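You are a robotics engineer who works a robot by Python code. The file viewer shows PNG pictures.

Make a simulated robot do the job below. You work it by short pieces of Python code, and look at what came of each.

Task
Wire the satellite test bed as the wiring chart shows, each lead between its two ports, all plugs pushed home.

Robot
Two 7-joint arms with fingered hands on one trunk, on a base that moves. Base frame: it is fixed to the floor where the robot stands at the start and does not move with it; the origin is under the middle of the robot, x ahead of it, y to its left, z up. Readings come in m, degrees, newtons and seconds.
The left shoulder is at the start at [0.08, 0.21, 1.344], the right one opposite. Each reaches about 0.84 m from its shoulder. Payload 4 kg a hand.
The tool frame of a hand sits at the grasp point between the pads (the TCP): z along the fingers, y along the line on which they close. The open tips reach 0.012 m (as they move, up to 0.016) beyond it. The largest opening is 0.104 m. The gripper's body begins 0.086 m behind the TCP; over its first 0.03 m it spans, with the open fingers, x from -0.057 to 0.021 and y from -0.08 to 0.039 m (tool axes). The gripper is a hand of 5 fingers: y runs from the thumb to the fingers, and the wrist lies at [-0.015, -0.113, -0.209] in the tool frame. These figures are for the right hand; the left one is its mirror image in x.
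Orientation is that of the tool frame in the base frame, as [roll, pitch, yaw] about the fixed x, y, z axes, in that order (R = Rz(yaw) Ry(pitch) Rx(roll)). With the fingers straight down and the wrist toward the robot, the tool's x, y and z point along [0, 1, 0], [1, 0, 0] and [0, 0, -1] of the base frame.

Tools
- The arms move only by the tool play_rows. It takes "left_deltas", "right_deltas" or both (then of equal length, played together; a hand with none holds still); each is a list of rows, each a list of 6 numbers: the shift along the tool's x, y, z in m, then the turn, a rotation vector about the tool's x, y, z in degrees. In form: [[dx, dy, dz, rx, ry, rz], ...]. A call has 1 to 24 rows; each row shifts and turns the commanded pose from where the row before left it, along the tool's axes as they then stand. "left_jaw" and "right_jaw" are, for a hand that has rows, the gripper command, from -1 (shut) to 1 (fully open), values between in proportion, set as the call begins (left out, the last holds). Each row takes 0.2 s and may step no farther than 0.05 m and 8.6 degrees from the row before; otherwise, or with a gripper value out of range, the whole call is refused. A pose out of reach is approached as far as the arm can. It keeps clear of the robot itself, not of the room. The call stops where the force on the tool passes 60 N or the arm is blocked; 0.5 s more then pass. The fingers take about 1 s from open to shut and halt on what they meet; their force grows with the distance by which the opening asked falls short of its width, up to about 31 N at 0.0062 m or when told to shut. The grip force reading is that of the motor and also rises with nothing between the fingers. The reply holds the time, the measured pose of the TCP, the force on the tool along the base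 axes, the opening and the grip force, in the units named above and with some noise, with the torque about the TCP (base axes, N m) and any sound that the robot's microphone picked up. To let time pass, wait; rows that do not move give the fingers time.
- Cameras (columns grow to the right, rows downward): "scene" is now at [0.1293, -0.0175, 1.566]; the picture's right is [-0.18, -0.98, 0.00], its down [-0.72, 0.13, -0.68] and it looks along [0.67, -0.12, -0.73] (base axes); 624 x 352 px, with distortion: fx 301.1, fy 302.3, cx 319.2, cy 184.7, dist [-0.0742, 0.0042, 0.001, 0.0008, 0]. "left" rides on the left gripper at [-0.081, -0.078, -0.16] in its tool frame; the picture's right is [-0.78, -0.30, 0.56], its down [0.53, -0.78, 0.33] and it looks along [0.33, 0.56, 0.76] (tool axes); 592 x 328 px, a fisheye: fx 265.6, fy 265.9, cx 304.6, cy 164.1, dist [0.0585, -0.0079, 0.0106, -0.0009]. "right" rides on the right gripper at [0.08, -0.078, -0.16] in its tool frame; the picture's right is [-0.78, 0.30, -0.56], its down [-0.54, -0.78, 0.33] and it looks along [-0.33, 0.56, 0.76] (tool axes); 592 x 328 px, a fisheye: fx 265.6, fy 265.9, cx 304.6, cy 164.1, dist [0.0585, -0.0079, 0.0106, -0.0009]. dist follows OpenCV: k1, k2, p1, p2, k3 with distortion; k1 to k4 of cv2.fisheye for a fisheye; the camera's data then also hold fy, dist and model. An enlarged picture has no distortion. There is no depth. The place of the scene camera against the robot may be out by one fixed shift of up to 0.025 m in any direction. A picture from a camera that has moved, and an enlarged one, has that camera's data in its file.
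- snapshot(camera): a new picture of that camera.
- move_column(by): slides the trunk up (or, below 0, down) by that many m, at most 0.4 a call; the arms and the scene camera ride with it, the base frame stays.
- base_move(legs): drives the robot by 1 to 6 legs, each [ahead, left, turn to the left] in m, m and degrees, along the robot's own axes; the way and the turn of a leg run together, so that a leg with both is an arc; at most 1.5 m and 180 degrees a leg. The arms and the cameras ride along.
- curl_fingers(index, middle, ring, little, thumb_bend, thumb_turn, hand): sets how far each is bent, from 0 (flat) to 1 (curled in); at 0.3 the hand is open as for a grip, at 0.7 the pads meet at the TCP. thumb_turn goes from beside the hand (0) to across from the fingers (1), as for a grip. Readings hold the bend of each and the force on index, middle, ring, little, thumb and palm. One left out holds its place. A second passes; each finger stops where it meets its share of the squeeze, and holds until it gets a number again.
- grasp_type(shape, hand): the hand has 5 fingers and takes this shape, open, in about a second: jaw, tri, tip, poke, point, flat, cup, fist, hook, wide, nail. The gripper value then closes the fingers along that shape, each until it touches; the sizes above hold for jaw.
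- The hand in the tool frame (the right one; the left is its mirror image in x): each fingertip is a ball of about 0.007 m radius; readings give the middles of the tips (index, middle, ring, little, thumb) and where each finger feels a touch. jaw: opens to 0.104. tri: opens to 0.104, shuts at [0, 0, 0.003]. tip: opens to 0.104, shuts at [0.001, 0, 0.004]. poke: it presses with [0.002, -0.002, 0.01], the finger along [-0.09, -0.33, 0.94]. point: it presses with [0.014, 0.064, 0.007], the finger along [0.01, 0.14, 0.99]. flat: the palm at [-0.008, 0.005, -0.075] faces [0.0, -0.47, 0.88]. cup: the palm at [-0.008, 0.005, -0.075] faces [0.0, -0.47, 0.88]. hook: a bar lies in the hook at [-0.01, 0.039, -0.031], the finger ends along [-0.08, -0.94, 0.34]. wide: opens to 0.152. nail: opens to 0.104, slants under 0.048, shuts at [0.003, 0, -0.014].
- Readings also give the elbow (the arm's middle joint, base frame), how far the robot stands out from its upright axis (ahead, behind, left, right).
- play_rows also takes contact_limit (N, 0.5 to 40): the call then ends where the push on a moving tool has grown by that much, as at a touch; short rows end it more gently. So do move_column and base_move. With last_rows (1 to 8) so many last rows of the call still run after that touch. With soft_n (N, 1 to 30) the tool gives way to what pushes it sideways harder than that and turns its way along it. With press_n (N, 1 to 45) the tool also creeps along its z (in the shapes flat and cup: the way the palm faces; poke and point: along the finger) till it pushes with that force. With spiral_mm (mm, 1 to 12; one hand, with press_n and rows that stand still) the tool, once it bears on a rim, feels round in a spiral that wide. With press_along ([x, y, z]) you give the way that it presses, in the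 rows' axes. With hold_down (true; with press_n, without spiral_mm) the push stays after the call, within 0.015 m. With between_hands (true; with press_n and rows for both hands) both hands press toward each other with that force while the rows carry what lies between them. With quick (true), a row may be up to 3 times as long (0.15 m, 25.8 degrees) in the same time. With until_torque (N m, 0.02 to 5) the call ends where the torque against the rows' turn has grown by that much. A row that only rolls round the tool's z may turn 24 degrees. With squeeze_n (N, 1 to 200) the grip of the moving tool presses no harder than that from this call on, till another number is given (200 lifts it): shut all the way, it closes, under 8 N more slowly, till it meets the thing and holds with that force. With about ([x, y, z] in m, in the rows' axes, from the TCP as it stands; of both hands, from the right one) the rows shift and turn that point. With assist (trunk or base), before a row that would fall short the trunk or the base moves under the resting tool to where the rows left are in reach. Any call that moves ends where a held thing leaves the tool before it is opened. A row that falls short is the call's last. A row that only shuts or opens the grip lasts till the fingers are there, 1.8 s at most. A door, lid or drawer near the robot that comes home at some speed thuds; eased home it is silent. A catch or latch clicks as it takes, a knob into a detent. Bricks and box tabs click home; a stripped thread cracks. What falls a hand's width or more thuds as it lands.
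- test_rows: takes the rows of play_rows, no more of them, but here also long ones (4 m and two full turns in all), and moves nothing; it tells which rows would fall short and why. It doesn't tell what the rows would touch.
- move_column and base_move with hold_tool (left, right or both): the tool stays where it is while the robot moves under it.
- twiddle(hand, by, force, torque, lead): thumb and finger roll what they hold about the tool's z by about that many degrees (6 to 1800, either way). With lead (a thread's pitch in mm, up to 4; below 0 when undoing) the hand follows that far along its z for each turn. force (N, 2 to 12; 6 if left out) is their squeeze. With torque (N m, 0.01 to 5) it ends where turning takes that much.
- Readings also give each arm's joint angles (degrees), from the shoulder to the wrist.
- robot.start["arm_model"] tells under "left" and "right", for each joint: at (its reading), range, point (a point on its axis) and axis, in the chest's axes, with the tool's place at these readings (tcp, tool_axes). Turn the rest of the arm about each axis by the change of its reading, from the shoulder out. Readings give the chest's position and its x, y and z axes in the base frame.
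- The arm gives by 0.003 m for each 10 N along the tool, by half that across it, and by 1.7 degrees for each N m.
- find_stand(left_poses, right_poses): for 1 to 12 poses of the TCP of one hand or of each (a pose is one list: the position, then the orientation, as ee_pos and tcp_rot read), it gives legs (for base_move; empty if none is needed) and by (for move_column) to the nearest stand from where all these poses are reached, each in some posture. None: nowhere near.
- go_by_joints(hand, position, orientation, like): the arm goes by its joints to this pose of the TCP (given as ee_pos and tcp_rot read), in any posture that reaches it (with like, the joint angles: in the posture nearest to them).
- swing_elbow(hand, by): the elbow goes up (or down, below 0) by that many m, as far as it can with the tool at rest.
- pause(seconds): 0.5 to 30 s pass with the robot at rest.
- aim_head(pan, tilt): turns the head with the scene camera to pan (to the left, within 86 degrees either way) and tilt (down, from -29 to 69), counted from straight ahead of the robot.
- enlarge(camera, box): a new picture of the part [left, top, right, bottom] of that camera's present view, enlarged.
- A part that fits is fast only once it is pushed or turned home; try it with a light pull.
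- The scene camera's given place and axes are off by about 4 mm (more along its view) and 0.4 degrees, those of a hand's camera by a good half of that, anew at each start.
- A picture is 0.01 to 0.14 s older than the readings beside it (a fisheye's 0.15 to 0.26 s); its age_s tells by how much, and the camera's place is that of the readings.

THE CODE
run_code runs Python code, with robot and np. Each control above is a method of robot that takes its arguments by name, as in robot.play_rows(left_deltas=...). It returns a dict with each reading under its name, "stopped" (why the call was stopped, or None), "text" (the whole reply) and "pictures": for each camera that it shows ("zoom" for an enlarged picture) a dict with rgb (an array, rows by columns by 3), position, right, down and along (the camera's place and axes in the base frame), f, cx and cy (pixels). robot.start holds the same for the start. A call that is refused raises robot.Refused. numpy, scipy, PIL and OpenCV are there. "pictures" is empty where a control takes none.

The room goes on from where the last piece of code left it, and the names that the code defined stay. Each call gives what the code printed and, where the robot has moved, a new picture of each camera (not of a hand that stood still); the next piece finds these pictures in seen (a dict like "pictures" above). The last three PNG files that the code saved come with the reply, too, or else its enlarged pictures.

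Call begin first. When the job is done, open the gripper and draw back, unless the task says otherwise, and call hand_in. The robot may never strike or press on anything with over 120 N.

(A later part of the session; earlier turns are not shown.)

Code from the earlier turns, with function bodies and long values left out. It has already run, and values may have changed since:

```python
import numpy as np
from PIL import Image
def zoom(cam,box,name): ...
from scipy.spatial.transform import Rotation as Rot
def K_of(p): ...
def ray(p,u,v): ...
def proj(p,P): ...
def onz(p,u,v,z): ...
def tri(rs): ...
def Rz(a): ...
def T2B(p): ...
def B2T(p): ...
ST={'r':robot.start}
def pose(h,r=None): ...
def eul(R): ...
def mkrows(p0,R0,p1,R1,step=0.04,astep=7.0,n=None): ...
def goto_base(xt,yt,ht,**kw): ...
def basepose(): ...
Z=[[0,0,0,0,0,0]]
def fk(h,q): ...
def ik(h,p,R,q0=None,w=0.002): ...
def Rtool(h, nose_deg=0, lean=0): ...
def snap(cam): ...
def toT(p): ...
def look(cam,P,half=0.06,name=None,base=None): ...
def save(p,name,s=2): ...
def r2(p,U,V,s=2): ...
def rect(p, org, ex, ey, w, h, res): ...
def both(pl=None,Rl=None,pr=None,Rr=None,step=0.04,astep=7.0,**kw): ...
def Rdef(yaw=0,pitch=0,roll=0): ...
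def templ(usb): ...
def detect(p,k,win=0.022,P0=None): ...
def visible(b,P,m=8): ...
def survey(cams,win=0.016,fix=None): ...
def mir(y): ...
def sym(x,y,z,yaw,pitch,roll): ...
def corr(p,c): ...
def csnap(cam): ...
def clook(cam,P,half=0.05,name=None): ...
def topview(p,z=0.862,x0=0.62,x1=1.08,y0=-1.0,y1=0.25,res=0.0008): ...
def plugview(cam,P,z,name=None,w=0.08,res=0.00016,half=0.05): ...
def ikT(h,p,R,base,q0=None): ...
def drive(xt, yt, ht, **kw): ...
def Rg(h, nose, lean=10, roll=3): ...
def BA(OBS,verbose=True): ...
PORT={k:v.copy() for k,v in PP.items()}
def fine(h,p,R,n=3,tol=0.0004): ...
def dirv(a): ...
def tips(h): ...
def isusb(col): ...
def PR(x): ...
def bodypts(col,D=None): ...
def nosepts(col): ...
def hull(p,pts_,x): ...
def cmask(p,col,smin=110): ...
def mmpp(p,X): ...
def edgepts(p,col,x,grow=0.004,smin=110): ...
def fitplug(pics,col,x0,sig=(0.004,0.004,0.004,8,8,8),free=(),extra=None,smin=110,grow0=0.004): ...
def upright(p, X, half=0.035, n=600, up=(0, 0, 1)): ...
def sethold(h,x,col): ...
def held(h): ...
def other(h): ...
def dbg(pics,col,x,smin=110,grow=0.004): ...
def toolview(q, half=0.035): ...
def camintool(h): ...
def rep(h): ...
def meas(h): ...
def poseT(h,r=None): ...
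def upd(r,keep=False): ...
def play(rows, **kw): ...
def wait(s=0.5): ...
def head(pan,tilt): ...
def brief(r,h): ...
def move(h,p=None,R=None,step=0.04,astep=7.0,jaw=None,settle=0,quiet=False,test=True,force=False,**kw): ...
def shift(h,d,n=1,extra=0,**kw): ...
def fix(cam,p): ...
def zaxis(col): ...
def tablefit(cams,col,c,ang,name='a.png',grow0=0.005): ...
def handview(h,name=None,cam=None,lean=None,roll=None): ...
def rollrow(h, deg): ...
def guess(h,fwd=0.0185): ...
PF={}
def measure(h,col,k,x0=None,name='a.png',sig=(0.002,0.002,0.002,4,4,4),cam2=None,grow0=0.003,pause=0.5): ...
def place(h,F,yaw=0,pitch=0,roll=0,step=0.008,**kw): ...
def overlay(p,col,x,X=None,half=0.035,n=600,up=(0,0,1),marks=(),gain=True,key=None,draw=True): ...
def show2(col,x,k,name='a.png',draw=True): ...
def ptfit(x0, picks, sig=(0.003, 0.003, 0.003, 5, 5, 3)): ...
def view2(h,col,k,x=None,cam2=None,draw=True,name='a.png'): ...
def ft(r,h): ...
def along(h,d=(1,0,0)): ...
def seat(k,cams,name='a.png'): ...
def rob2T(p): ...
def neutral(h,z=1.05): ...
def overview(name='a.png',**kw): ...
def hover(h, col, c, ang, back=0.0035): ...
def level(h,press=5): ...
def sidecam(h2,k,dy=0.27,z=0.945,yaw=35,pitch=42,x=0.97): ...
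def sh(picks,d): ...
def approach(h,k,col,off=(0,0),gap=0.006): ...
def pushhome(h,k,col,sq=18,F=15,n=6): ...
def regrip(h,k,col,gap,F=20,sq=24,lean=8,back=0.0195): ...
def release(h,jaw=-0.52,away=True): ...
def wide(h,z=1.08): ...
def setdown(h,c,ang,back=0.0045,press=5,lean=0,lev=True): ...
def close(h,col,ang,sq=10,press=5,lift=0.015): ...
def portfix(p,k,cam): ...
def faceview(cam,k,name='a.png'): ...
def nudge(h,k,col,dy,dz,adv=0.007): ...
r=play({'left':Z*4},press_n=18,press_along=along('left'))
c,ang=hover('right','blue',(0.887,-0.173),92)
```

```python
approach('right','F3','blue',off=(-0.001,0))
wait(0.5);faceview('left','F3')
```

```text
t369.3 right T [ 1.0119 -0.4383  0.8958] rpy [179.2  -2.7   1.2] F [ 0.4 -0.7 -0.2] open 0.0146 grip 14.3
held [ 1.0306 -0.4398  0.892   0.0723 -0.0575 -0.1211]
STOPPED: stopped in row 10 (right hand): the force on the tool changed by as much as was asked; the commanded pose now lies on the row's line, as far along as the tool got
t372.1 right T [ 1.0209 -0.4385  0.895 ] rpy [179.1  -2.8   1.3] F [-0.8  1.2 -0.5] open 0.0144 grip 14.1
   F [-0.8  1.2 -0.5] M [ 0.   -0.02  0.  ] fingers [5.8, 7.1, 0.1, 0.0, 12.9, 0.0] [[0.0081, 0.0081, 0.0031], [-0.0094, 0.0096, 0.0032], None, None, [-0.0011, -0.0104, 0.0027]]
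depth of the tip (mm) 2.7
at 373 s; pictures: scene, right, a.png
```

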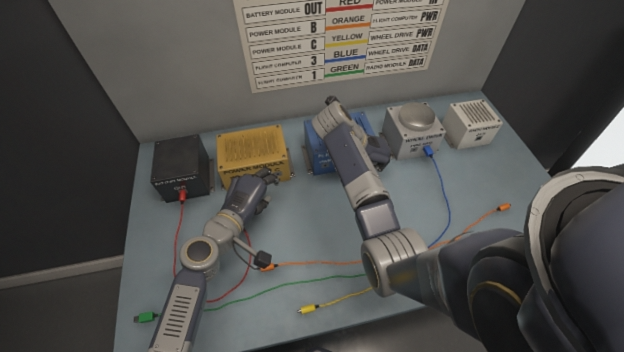

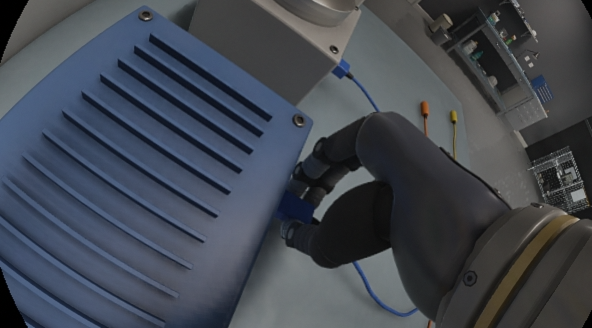

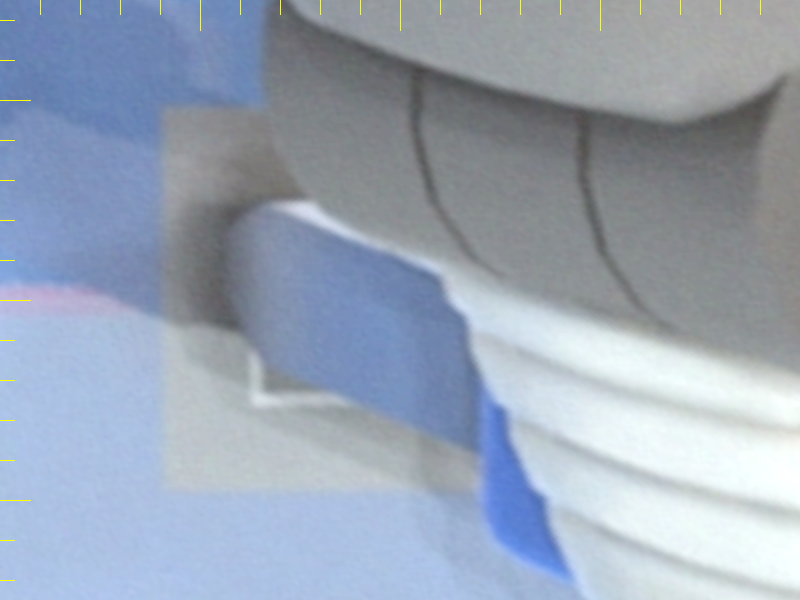

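```python
nudge('right','F3','blue',-0.0021,-0.0013)
wait(0.5);faceview('left','F3')
```

```text
t373.2 right T [ 1.0195 -0.438   0.8957] rpy [179.1  -2.8   1.3] F [ 0.2 -0.2  0.2] open 0.0144 grip 14.3
t373.7 right T [ 1.0193 -0.4399  0.8949] rpy [179.1  -2.8   1.3] F [-0.2 -1.  -0.6] open 0.0144 grip 14.0
STOPPED: stopped in row 7 (right hand): the force on the tool changed by as much as was asked; the commanded pose now lies on the row's line, as far along as the tool got
t375.6 right T [ 1.0234 -0.4398  0.8958] rpy [179.1  -2.8   1.3] F [-1.   0.8  0.7] open 0.0151 grip 13.4
   F [-1.   0.8  0.7] M [-0.02 -0.02  0.02] fingers [6.2, 6.4, 0.0, 0.0, 13.0, 0.0] [[0.0085, 0.0078, 0.0026], [-0.0087, 0.008, 0.0028], None, None, [-0.0003, -0.0101, 0.0028]]
depth of the tip (mm) 5.2 off [-7.8 -2.6 -0. ]
port F3 not seen, no cache 0.0
at 376 s; pictures: scene, right, a.png
```

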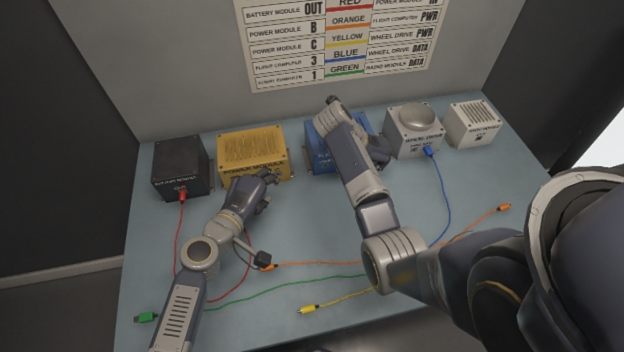

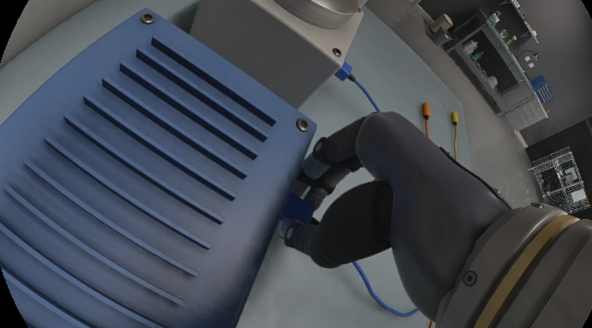

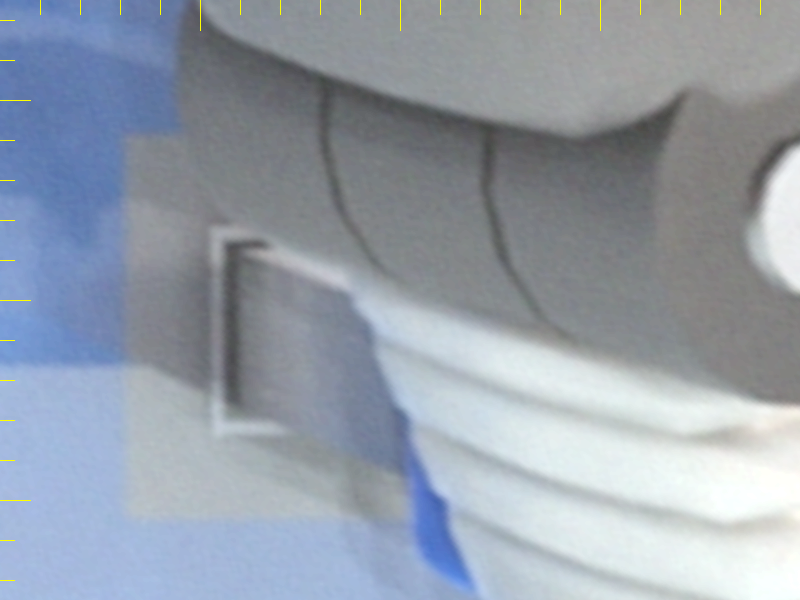

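```python
def portfix(p,k,cam):
    Q,sc,_=detect(p,k,0.004)
    key=(cam,k)
    if sc>0.8:
        a=Q-p['position'];b=PORT[k]-p['position'];a/=np.linalg.norm(a);b/=np.linalg.norm(b)
        PF[key]=Rot.from_rotvec(np.cross(a,b)).as_matrix()
        print('port',k,'seen off by',((Q-PORT[k])*1000).round(1),round(float(sc),2))
    elif key not in PF:
        print('port',k,'not seen, no cache',round(float(sc),2));return p
    q=dict(p)
    for kk in('right','down','along'): q[kk]=PF[key]@p[kk]
    return q
r=pushhome('right','F3','blue',sq=25,F=18,n=13)
release('right',jaw=-0.48)
seat('F3',['left','right'],'b.png')
wide('left');wide('right')
drive(0.38,-0.45,0);head(0,58)
overview()
```

```text
SOUND heard snap
t379.6 right T [ 1.035  -0.4403  0.8938] rpy [179.   -2.2   0.8] F [-17.5   0.6   2. ] open 0.0122 grip 24.7
   F [-17.5   0.6   2. ] M [-0.04 -0.12 -0.19] fingers [15.8, 11.5, 0.0, 0.0, 24.5, 0.1] [[0.0084, 0.008, 0.0034], [-0.0097, 0.0074, 0.003], None, None, [-0.002, -0.0093, 0.0027]]
gap to the face (mm) -3.8 snap
t380.5 right T [ 1.035  -0.4404  0.8939] rpy [179.   -2.4   1. ] F [-10.2   0.3   0.4] open 0.0121 grip 24.8
t381.4 right T [ 1.0329 -0.4402  0.894 ] rpy [179.1  -2.5   1.1] F [-4.9 -0.6 -2.1] open 0.0122 grip 25.3
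t382.3 right T [ 1.0321 -0.4401  0.8941] rpy [179.1  -2.5   1.1] F [-3.1  0.7 -1.4] open 0.0122 grip 24.8
   F [-0.9 -1.1 -0.5] M [0.01 0.01 0.02] fingers [0.2, 0.1, 0.0, 0.0, 0.0, 0.1] None
t385.4 right T [ 1.0249 -0.4402  0.9169] rpy [179.1  -2.7   1.4] F [-1.1  0.3 -0.3] open 0.0273 grip 0.0
t386.5 right T [ 0.9702 -0.44    0.9469] rpy [179.1  -2.8   1.4] F [-0.4 -0.3  0. ] open 0.0273 grip 0.1
base [ 0.379 -0.454  0.144] None
at 401 s; pictures: scene, right, left, b.png, a.png
```

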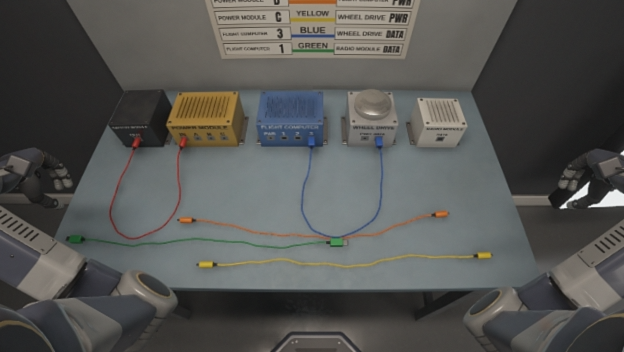

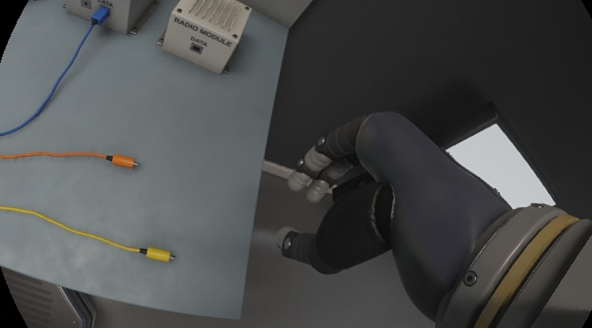

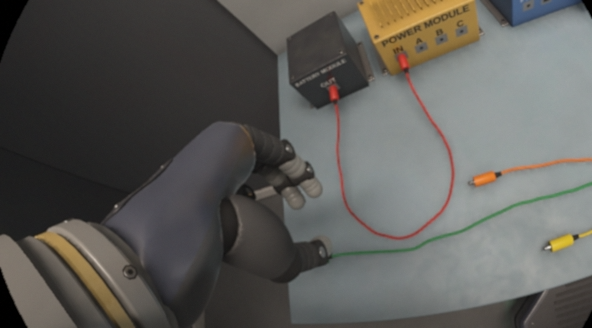

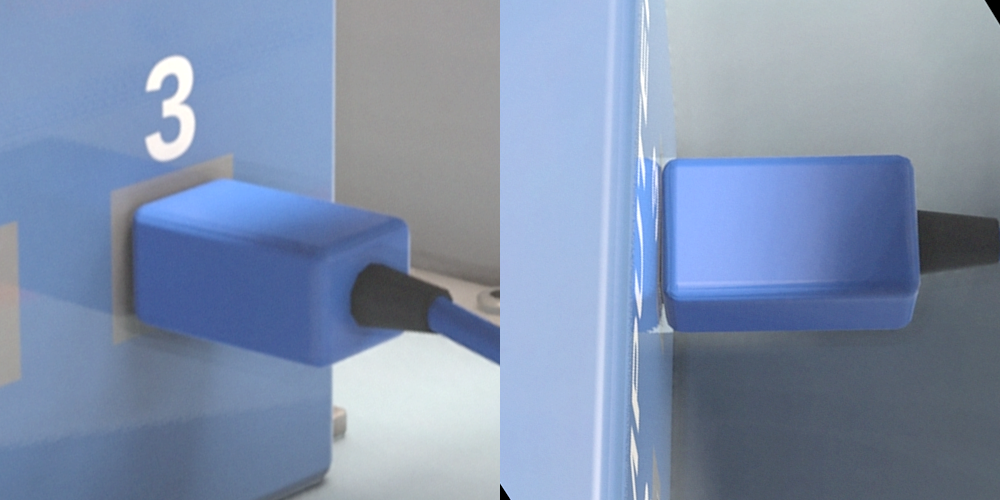

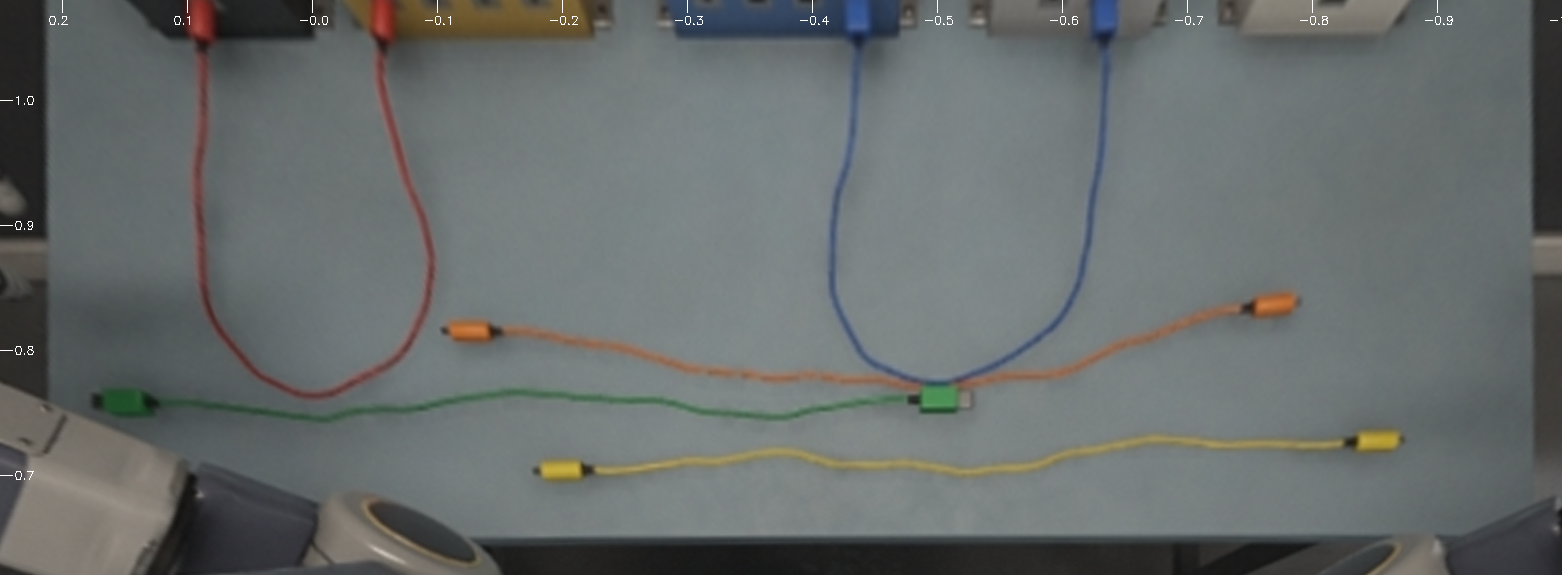

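```python
neutral('left');neutral('right')
drive(0.38,-0.72,-12);head(10,58)
c,ang=hover('left','orange',(0.836,-0.769),-84)
if setdown('left',c,ang,lean=0,press=5):
    close('left','orange',ang,sq=10,press=5)
```

```text
t402.3 left T [ 0.7989 -0.1833  1.051 ] rpy [179.8  -0.1  90.2] F [-0.3  0.7  0.2] open 0.0271 grip 0.0
t404.1 right T [ 0.799  -0.7226  1.0498] rpy [-179.9    0.2   90.1] F [-0.2 -0.7  0. ] open 0.0273 grip 0.1
base [  0.379  -0.717 -11.954] None
t412.1 left T [ 0.8337 -0.7484  0.8953] rpy [-179.9    0.    96.1] F [ 1.   0.1 -0.6] open 0.0271 grip 0.0
plug centre [ 0.8328 -0.7678  0.8581] angle -84.0
t416.8 left T [ 0.8331 -0.7639  0.8619] rpy [-179.2    0.1   96.1] F [0.8 0.1 4.4] open 0.028 grip 0.1
   F [0.8 0.1 4.4] M [-0.03 -0.05  0.02] fingers [2.3, 0.7, 0.0, 0.1, 1.3, 0.0] [[-0.0098, 0.0217, 0.012], [0.0126, 0.0189, 0.0119], None, None, [-0.0046, -0.0253, 0.0114]]
t416.8 left T [ 0.8331 -0.7639  0.8619] rpy [-179.2    0.1   96.1] F [0.8 0.1 4.4] open 0.028 grip 0.1
t418.7 left T [ 0.8336 -0.7639  0.8621] rpy [-179.3    0.1   96. ] F [ 1.2 -0.9  4.5] open 0.0106 grip 10.3
plug centre [ 0.8329 -0.7667  0.8581] angle -89.3
hold [-0.0177 -0.0023  0.0041]
t420.3 left T [ 0.8329 -0.7637  0.8759] rpy [-179.3    0.1   96. ] F [ 0.3 -0.5 -0.3] open 0.0106 grip 9.6
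   F [ 0.3 -0.5 -0.3] M [ 0.01 -0.01  0.01] fingers [5.4, 3.9, 0.0, 0.1, 9.5, 0.1] [[-0.0091, 0.0055, 0.0056], [0.0091, 0.0067, 0.0037], None, None, [0.0005, -0.0079, 0.0039]]
at 420 s; pictures: scene, right, left, a.png, b.png
```

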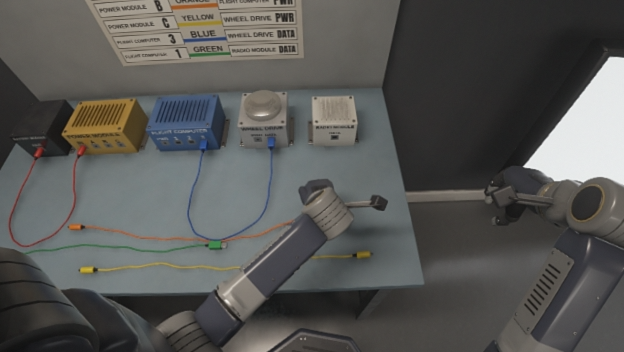

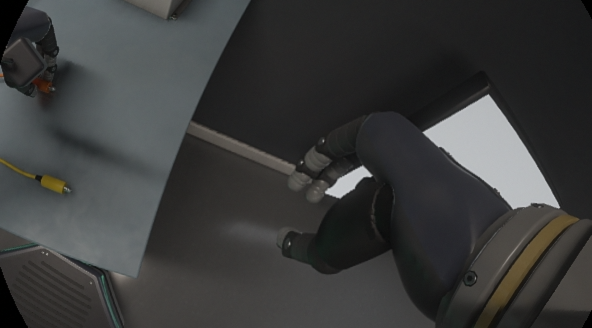

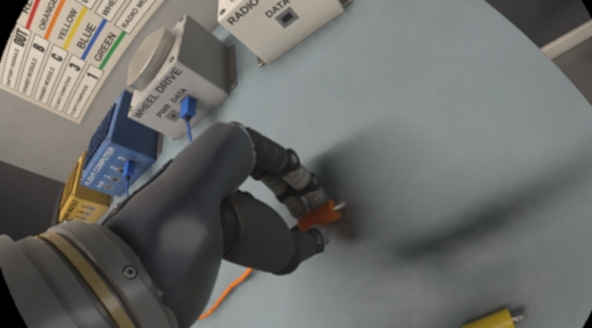

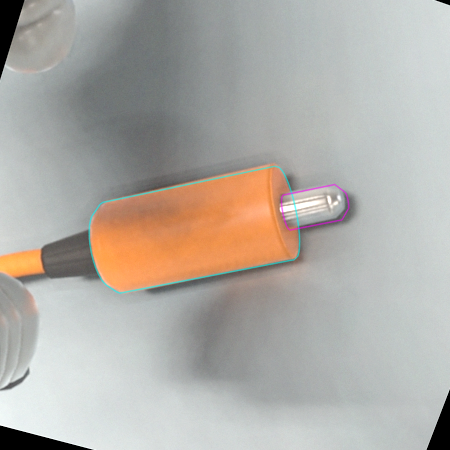

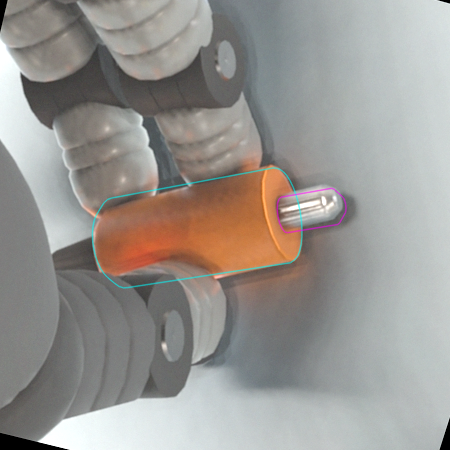

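```python
shift('left',[0,0.01,0.05],n=3)
move('left',[0.84,-0.60,1.04],Rg('left',-75,0,0),step=0.025)
drive(0.43,-0.58,-12)
move('left',[0.92,-0.33,1.08],Rg('left',-50,0,0),step=0.025)
wait(0.5);head(20,58)
im1=snap('scene')['rgb']
move('left',[0.98,-0.325,0.93],Rg('left',0,0,0),step=0.02,astep=6)
place('left',PORT['FP']-[0.030,0,0])
move('right',[0.86,-0.72,1.02],Rdef(20,30),quiet=True)
sidecam('right','FP',dy=0.27,x=0.955,z=0.955)
view2('left','orange','FP')
Image.fromarray(im1).save('b.png')
```

```text
t421.4 left T [ 0.8326 -0.7533  0.9255] rpy [-179.3    0.1   96. ] F [ 0.5  0.6 -1.3] open 0.0106 grip 10.1
t424.1 left T [ 0.8396 -0.5998  1.039 ] rpy [-179.8   -0.1  105. ] F [-0.1  0.8 -0.3] open 0.0106 grip 9.9
base [  0.433  -0.582 -11.937] None
t427.6 left T [ 0.9199 -0.3306  1.0791] rpy [180.   -0.  130.1] F [1. 0. 0.] open 0.0106 grip 10.5
t431.5 left T [ 0.9795 -0.3259  0.9303] rpy [179.9  -0.1 179.9] F [-0.5 -0.2  0.3] open 0.01 grip 10.5
t433.2 left T [ 1.0021 -0.3241  0.8959] rpy [-179.1    0.3 -174.8] F [ 0.4 -0.5  0. ] open 0.01 grip 10.2
held [ 1.02   -0.3249  0.8919 -0.1134  0.261  -0.217 ]
t437.2 right T [ 0.9559 -0.5956  0.9552] rpy [138.1   0.1 125.1] F [-0.2 -0.3  0.4] open 0.0276 grip 0.1
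port FP seen off by [ 0.   1.4 -0.6] 0.82
at 438 s; pictures: scene, right, left, a.png, b.png
```

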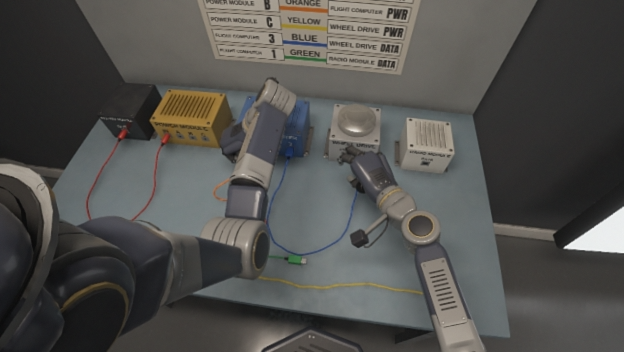

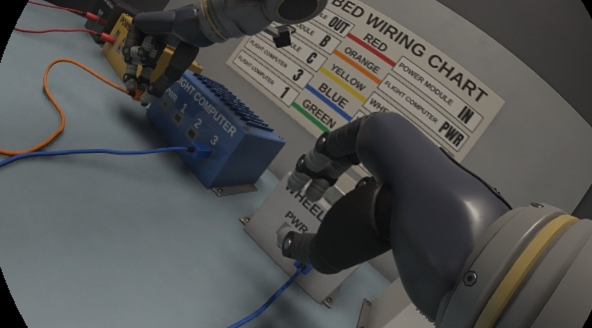

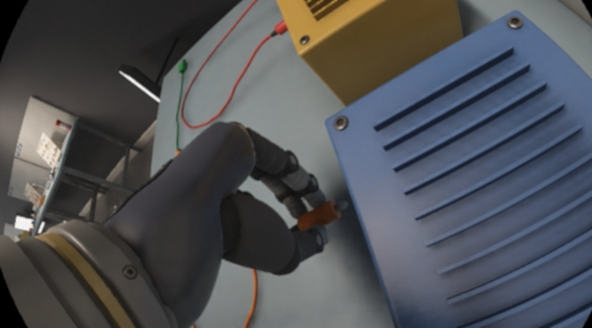

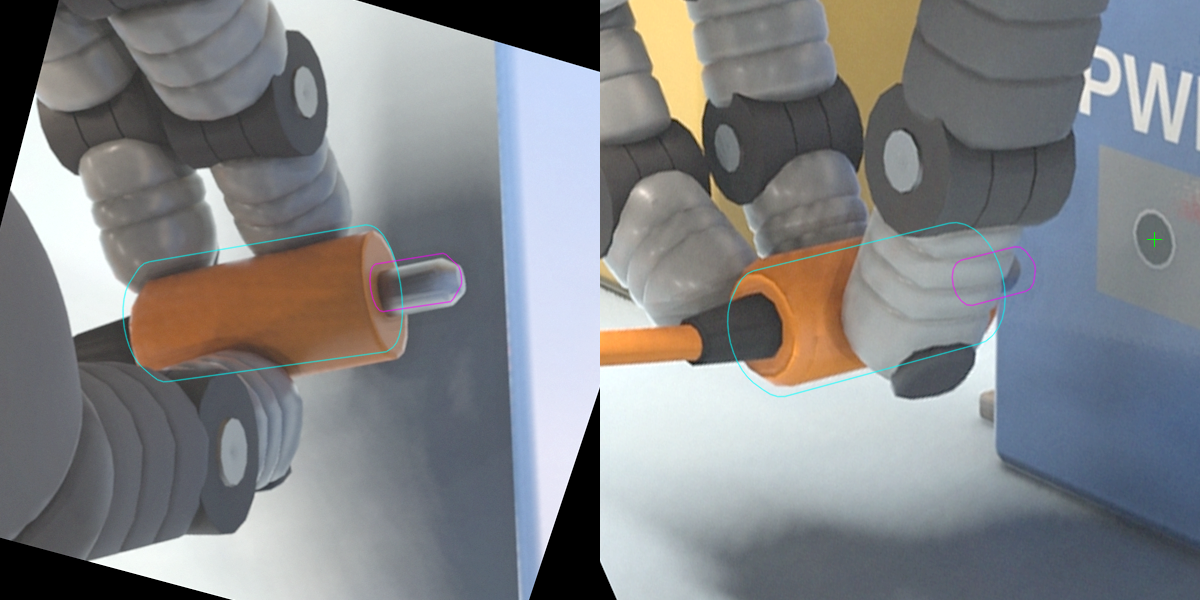

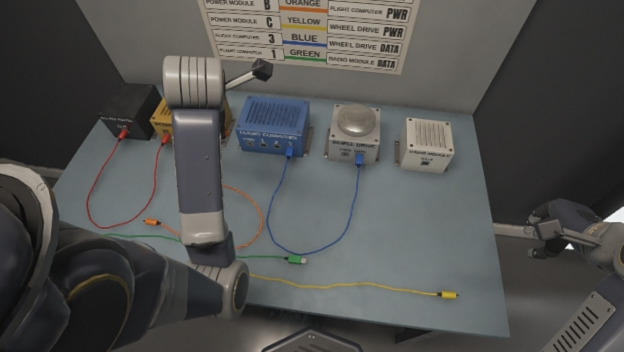

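```python
x=ptfit(held('left'),[(9.5,(457,283)),(0,(383,293)),(-30.3,(152,322)),(9.5,(1017,270)),(-30.3,(770,325)),(-40,(698,340))])
print(x,(x[:3]-PORT['FP'])*1000)
sethold('left',x,'orange')
approach('left','FP','orange')
wait(0.5);faceview('right','FP')
```

```text
resid mm [ 0.5 -0.8 -0.1 -0.5 -0.9  0.6  1.4  0.3 -0.6  0.2 -0.3  0.1]
[ 1.0202 -0.325   0.8916  1.4912 -2.8936 -0.217 ] [-29.7085  -0.3408   0.2735]
t439.4 left T [ 1.016  -0.3233  0.8947] rpy [-178.9    3.1 -176.4] F [-0.7 -0.2 -0.4] open 0.01 grip 9.9
held [ 1.0343 -0.3246  0.8912 -0.0494 -0.1411  0.0668]
t441.9 left T [ 1.0257 -0.3233  0.8947] rpy [-178.9    3.  -176.3] F [-2.1  1.7 -1. ] open 0.011 grip 9.5
   F [-2.1  1.7 -1. ] M [-0.    0.03  0.03] fingers [5.3, 4.3, 0.0, 0.0, 9.1, 0.1] [[-0.0081, 0.0057, 0.0044], [0.0092, 0.0075, 0.0035], None, None, [0.0009, -0.0087, 0.004]]
depth of the tip (mm) 3.6
at 442 s; pictures: scene, left, a.png
```

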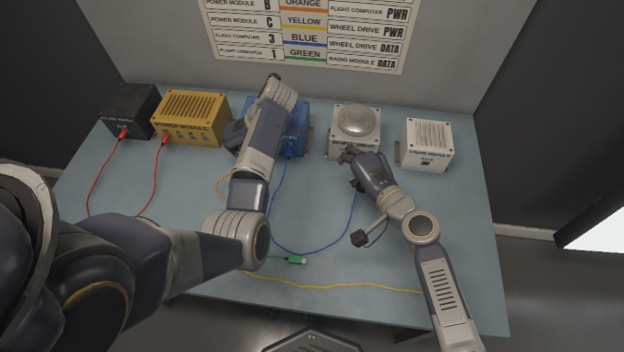

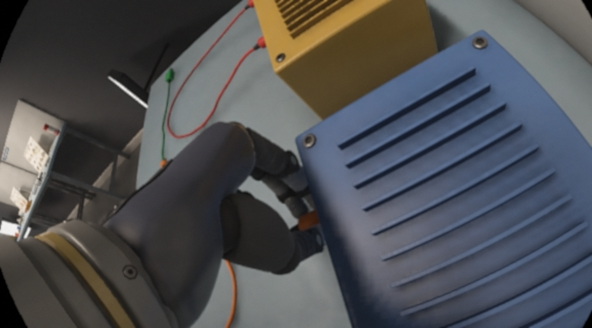

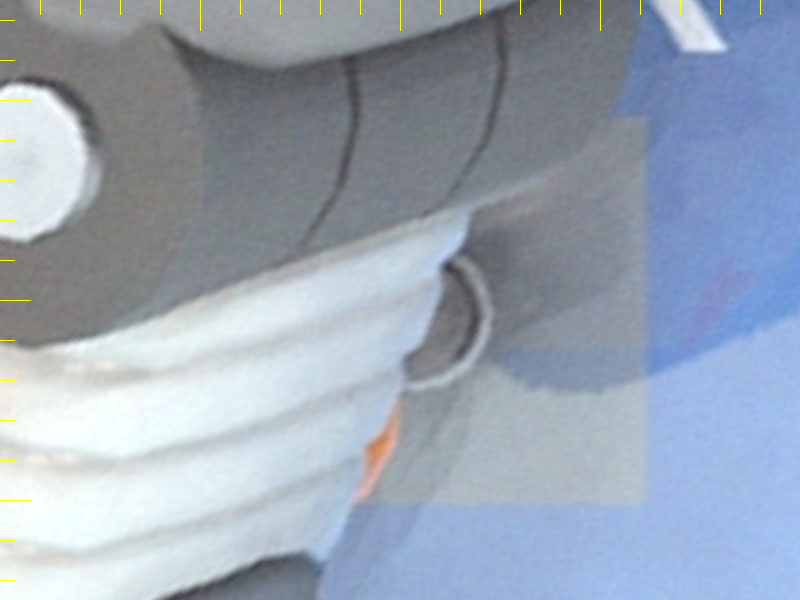

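```python
r=pushhome('left','FP','orange',sq=25,F=18,n=10)
release('left')
seat('FP',['left','right'],'b.png')
```

```text
SOUND heard snap
t445.4 left T [ 1.0385 -0.3244  0.8948] rpy [-179.2    2.4 -176. ] F [-15.6  -0.6   3. ] open 0.0073 grip 24.9
   F [-15.6  -0.6   3. ] M [-0.07 -0.12  0.09] fingers [15.9, 12.2, 0.0, 0.1, 26.6, 0.0] [[-0.0059, 0.0042, 0.0055], [0.015, 0.0071, 0.0041], None, None, [0.0048, -0.0081, 0.0036]]
gap to the face (mm) -6.8 snap
t446.3 left T [ 1.0372 -0.3244  0.8957] rpy [-179.2    2.8 -176. ] F [-11.5  -1.2   3.6] open 0.0072 grip 24.6
t447.2 left T [ 1.0353 -0.3241  0.896 ] rpy [-179.3    2.9 -176.2] F [-6.9 -0.9  2.1] open 0.0072 grip 25.3
t448.5 left T [ 1.0342 -0.324   0.8961] rpy [-179.3    3.  -176.4] F [-3.  -1.4  2.4] open 0.0068 grip 25.0
   F [-1.7  1.3 -0.3] M [-0.02  0.01  0.05] fingers [1.0, 0.0, 0.1, 0.0, 0.1, 0.1] [[-0.0172, 0.0289, -0.0133], None, None, None, None]
t451.8 left T [ 1.0289 -0.3242  0.9163] rpy [-179.1    3.1 -176.3] F [ 0.2 -0.1 -0.1] open 0.0246 grip 0.1
t452.9 left T [ 0.9739 -0.3242  0.9466] rpy [-179.1    3.2 -176.3] F [0.  0.1 0.8] open 0.0246 grip 0.0
at 453 s; pictures: scene, left, b.png
```

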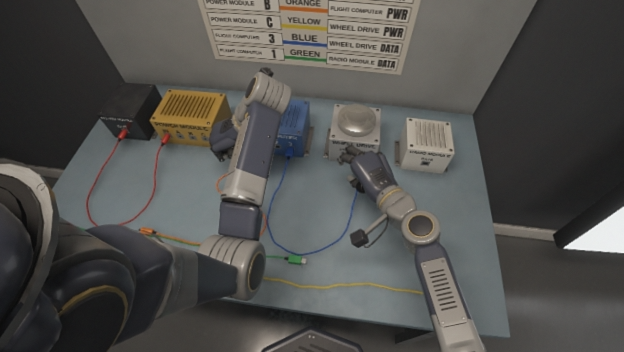

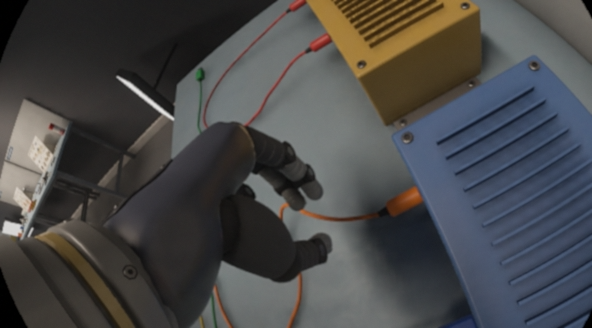

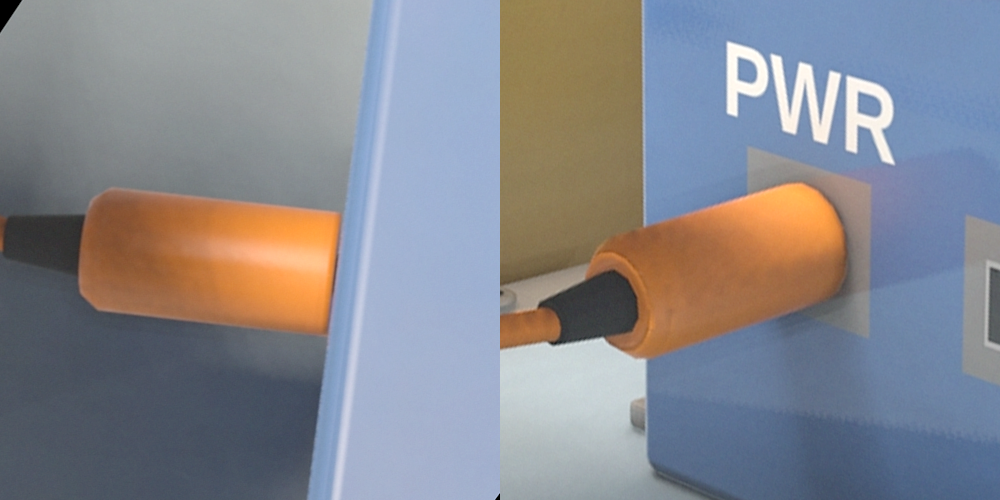

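```python
wide('left');wide('right')
drive(0.38,-0.25,0);head(0,58)
overview()
```

```text
base [ 0.378 -0.251 -0.09 ] None
at 468 s; pictures: scene, right, left, a.png
```

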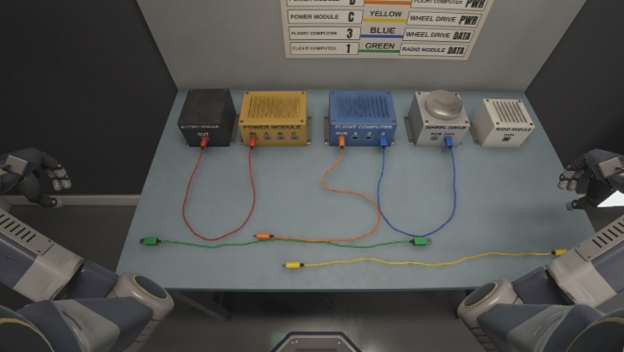

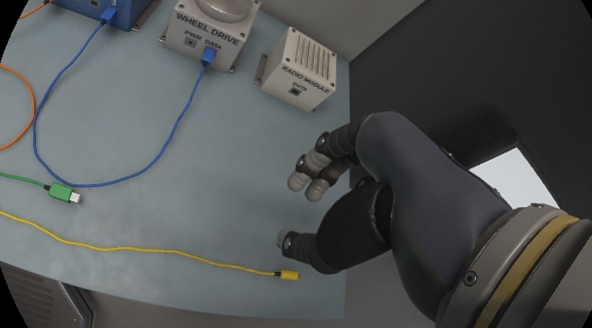

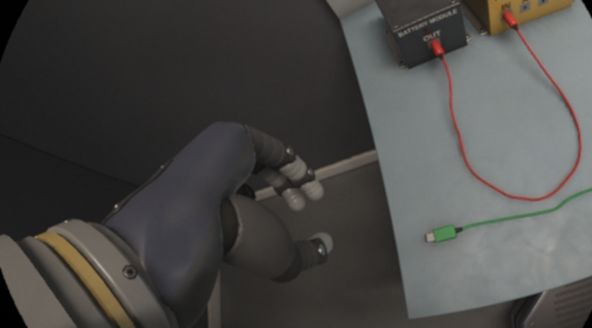

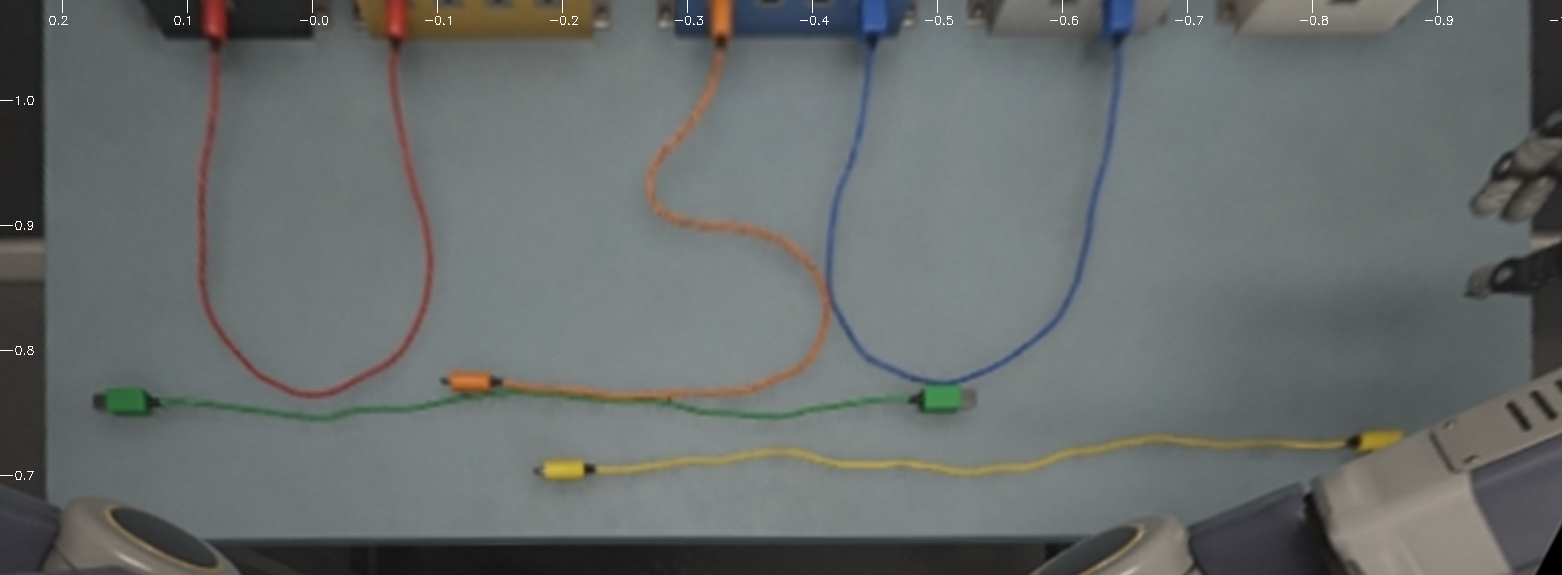

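```python
neutral('right');neutral('left')
print(ikT('right',[0.775,-0.13,0.862],Rg('right',90,0,0),(0.36,0.08,20)))
drive(0.35,0.08,20);head(-40,58)
c,ang=hover('right','orange',(0.774,-0.126),90)
print(ST['r']['right_joint angles'],ST['r']['right_elbow'])
```

```text
t470.6 right T [ 0.7971 -0.5227  1.0498] rpy [-179.9    0.1   89.7] F [ 0.8 -1.  -0.1] open 0.0276 grip 0.1
t472.8 left T [0.7983 0.0186 1.0502] rpy [179.8  -0.1  89.9] F [-0.5  0.8  0.2] open 0.0246 grip 0.1
(array([ 29., -24.,   7., 108.,  15., -50., -20.]), np.float64(0.0), np.float64(0.0), array([ 0.37, -0.07,  1.08]))
base [ 0.348  0.08  19.914] None
t480.9 right T [ 0.7738 -0.1465  0.8945] rpy [180.   -0.1  90. ] F [-0.6  0.2  0. ] open 0.0276 grip 0.2
plug centre [ 0.774  -0.1288  0.8581] angle 89.2
[24.9, -20.6, 13.0, 113.0, 16.7, -57.7, -20.1] [0.3794, 0.0336, 1.0694]
at 481 s; pictures: scene, right, left, a.png
```

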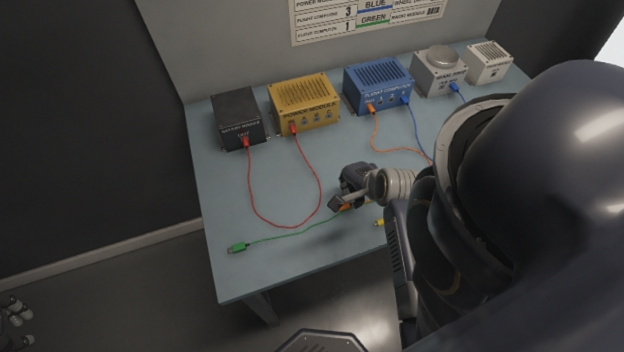

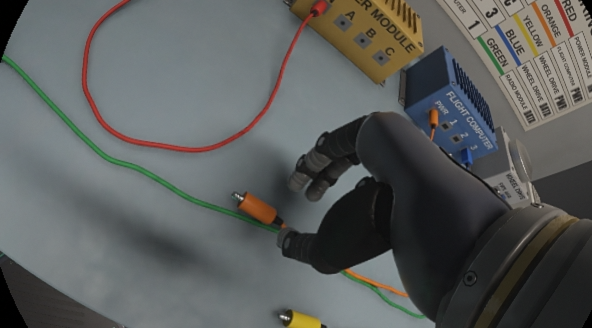

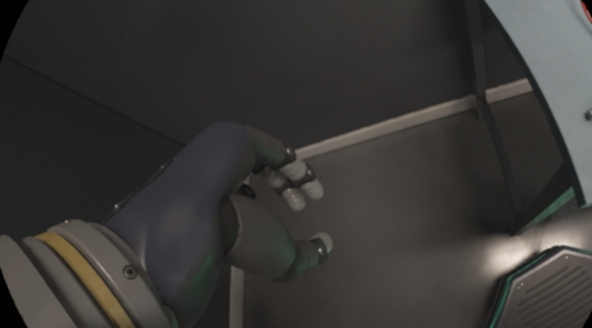

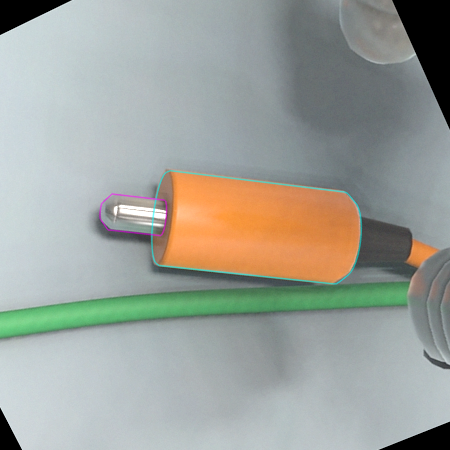

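```python
tg=c-0.002*dirv(ang);R=Rg('right',ang,0,-8)
move('right',[tg[0],tg[1],0.885],R,step=0.01,quiet=True,jaw=-0.52)
r=move('right',[tg[0],tg[1],0.8652],R,step=0.003,contact_limit=3);ft(r,'right')
r=play({'right':Z*4},right_jaw=-1,squeeze_n=5);brief(r,'right');ft(r,'right')
r=shift('right',[0.035,-0.02,0.001],n=7);ft(r,'right')
r=play({'right':Z*4},right_jaw=-0.46)
r=shift('right',[0,-0.015,0.03],n=3);wait(0.5)
c,ang=tablefit(['right'],'orange',c+[0.035,-0.02,0],ang,grow0=0.008)
```

```text
t484.7 right T [ 0.7742 -0.1308  0.8651] rpy [-171.9    0.1   89.4] F [-0.7 -0.5  2.4] open 0.0251 grip 0.0
   F [-0.7 -0.5  2.4] M [0.01 0.03 0.  ] fingers [0.9, 0.0, 0.0, 0.0, 0.0, 0.0] [[0.0067, 0.0209, 0.0115], None, None, None, None]
t486.4 right T [ 0.7745 -0.131   0.8652] rpy [-172.     0.2   89.5] F [ 1.  -0.2  1.1] open 0.0069 grip 4.5
   F [ 1.  -0.2  1.1] M [ 0.   -0.05 -0.01] fingers [3.9, 1.9, 0.0, 0.0, 5.5, 0.0] [[0.0089, 0.0047, 0.0062], [-0.0093, 0.0064, 0.0065], None, None, [0.0001, -0.0073, 0.0046]]
t488.2 right T [ 0.8095 -0.1509  0.866 ] rpy [-171.9    0.2   89.5] F [-1.3  1.2  1.9] open 0.0067 grip 5.5
   F [-1.3  1.2  1.9] M [ 0.03  0.05 -0.03] fingers [3.0, 1.7, 0.1, 0.0, 6.2, 0.0] [[0.0091, 0.0047, 0.0068], [-0.0091, 0.0049, 0.0056], None, None, [0.0002, -0.009, 0.0047]]
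t491.1 right T [ 0.8092 -0.1658  0.8959] rpy [-171.9    0.3   89.2] F [ 0.1 -0.1  0.7] open 0.0282 grip 0.1
plug centre [ 0.8092 -0.1475  0.8581] angle 74.6
at 492 s; pictures: scene, right, a.png
```

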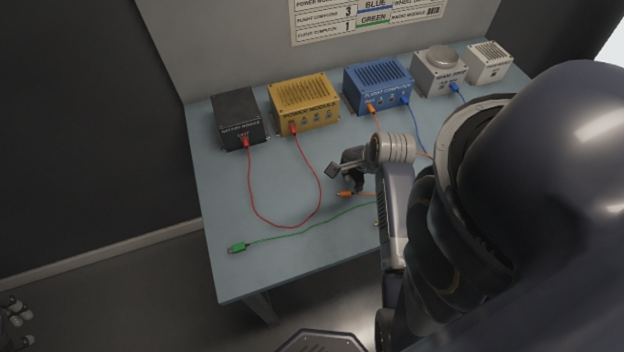

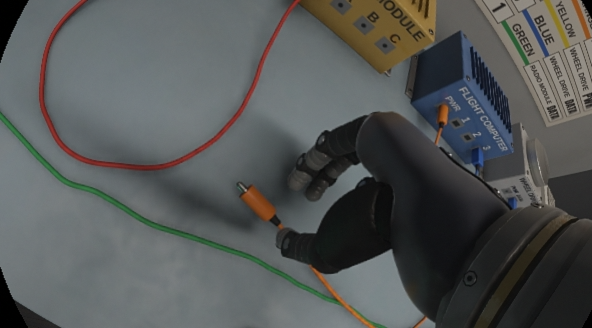

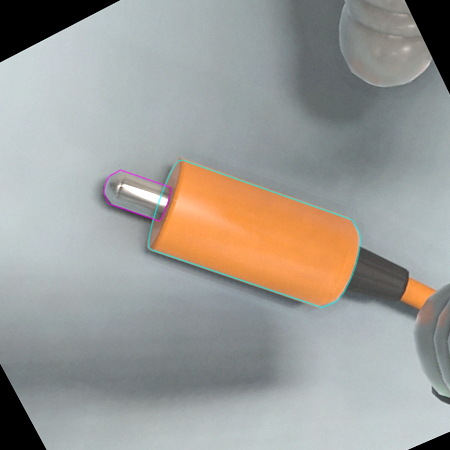

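```python
if setdown('right',c,ang,lean=0,press=5):
    close('right','orange',ang,sq=10,press=5)
    shift('right',[0.03,0,0.03],n=3)
    drive(0.378,0.08,20)
    move('right',[0.98,-0.156,0.91],Rg('right',0,0,0),step=0.02,astep=6)
    place('right',PORT['B']-[0.030,0,0])
    move('left',[0.82,0.25,1.02],Rdef(-10,25),quiet=True)
    sidecam('left','B',dy=0.30,x=0.955,z=0.955,yaw=38)
    view2('right','orange','B')
```

```text
t495.7 right T [ 0.8086 -0.1512  0.8621] rpy [180.   -0.3  74.5] F [-0.2  1.   4. ] open 0.0286 grip 0.0
   F [-0.2  1.   4. ] M [ 0.06  0.12 -0.01] fingers [0.0, 0.1, 0.0, 0.1, 4.4, 0.1] [None, None, None, None, [0.0042, -0.0268, 0.0112]]
0.8 [4.8, 0.0, 0.0, 0.1, 0.0, 0.0]
-0.8 [0.9, 0.0, 0.0, 0.0, 3.3, 0.0]
t497.8 right T [ 0.8093 -0.1509  0.8622] rpy [180.   -0.1  74.4] F [ 0.3 -0.5  3.8] open 0.0277 grip 0.1
t499.1 right T [ 0.8078 -0.1503  0.8629] rpy [-179.9   -0.1   74.4] F [-1.4  0.6  4.2] open 0.0077 grip 10.4
plug centre [ 0.8076 -0.149   0.8581] angle 77.2
hold [ 0.0161 -0.0013  0.0049]
t500.6 right T [ 0.8092 -0.1513  0.8751] rpy [-179.9    0.    74.4] F [0.1 0.8 0.1] open 0.0076 grip 9.8
   F [0.1 0.8 0.1] M [ 0.03  0.   -0.02] fingers [6.0, 4.6, 0.0, 0.0, 10.5, 0.1] [[0.0089, 0.0036, 0.0039], [-0.0099, 0.0055, 0.0037], None, None, [0.0, -0.0098, 0.0039]]
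t501.7 right T [ 0.8384 -0.1507  0.9055] rpy [-179.9    0.    74.4] F [ 1.  -0.4 -0.1] open 0.0076 grip 10.4
base [ 0.381  0.075 19.91 ] None
t506.4 right T [ 0.9793 -0.1564  0.9102] rpy [179.9  -0.1   0.2] F [ 1.5  1.1 -0.7] open 0.0067 grip 10.1
t507.8 right T [ 1.0036 -0.1559  0.8955] rpy [-179.8   -0.1   -2.8] F [ 0.6  1.  -0.4] open 0.0067 grip 10.0
held [ 1.0198 -0.1555  0.8906  0.024   0.0059  0.1199]
t511.3 left T [0.9548 0.1439 0.9559] rpy [137.9  -0.2  51.9] F [ 0.  -0.5  0.3] open 0.0278 grip 0.0
port B seen off by [ 0.  -1.1 -0.3] 0.85
at 512 s; pictures: scene, right, left, b.png, a.png
```

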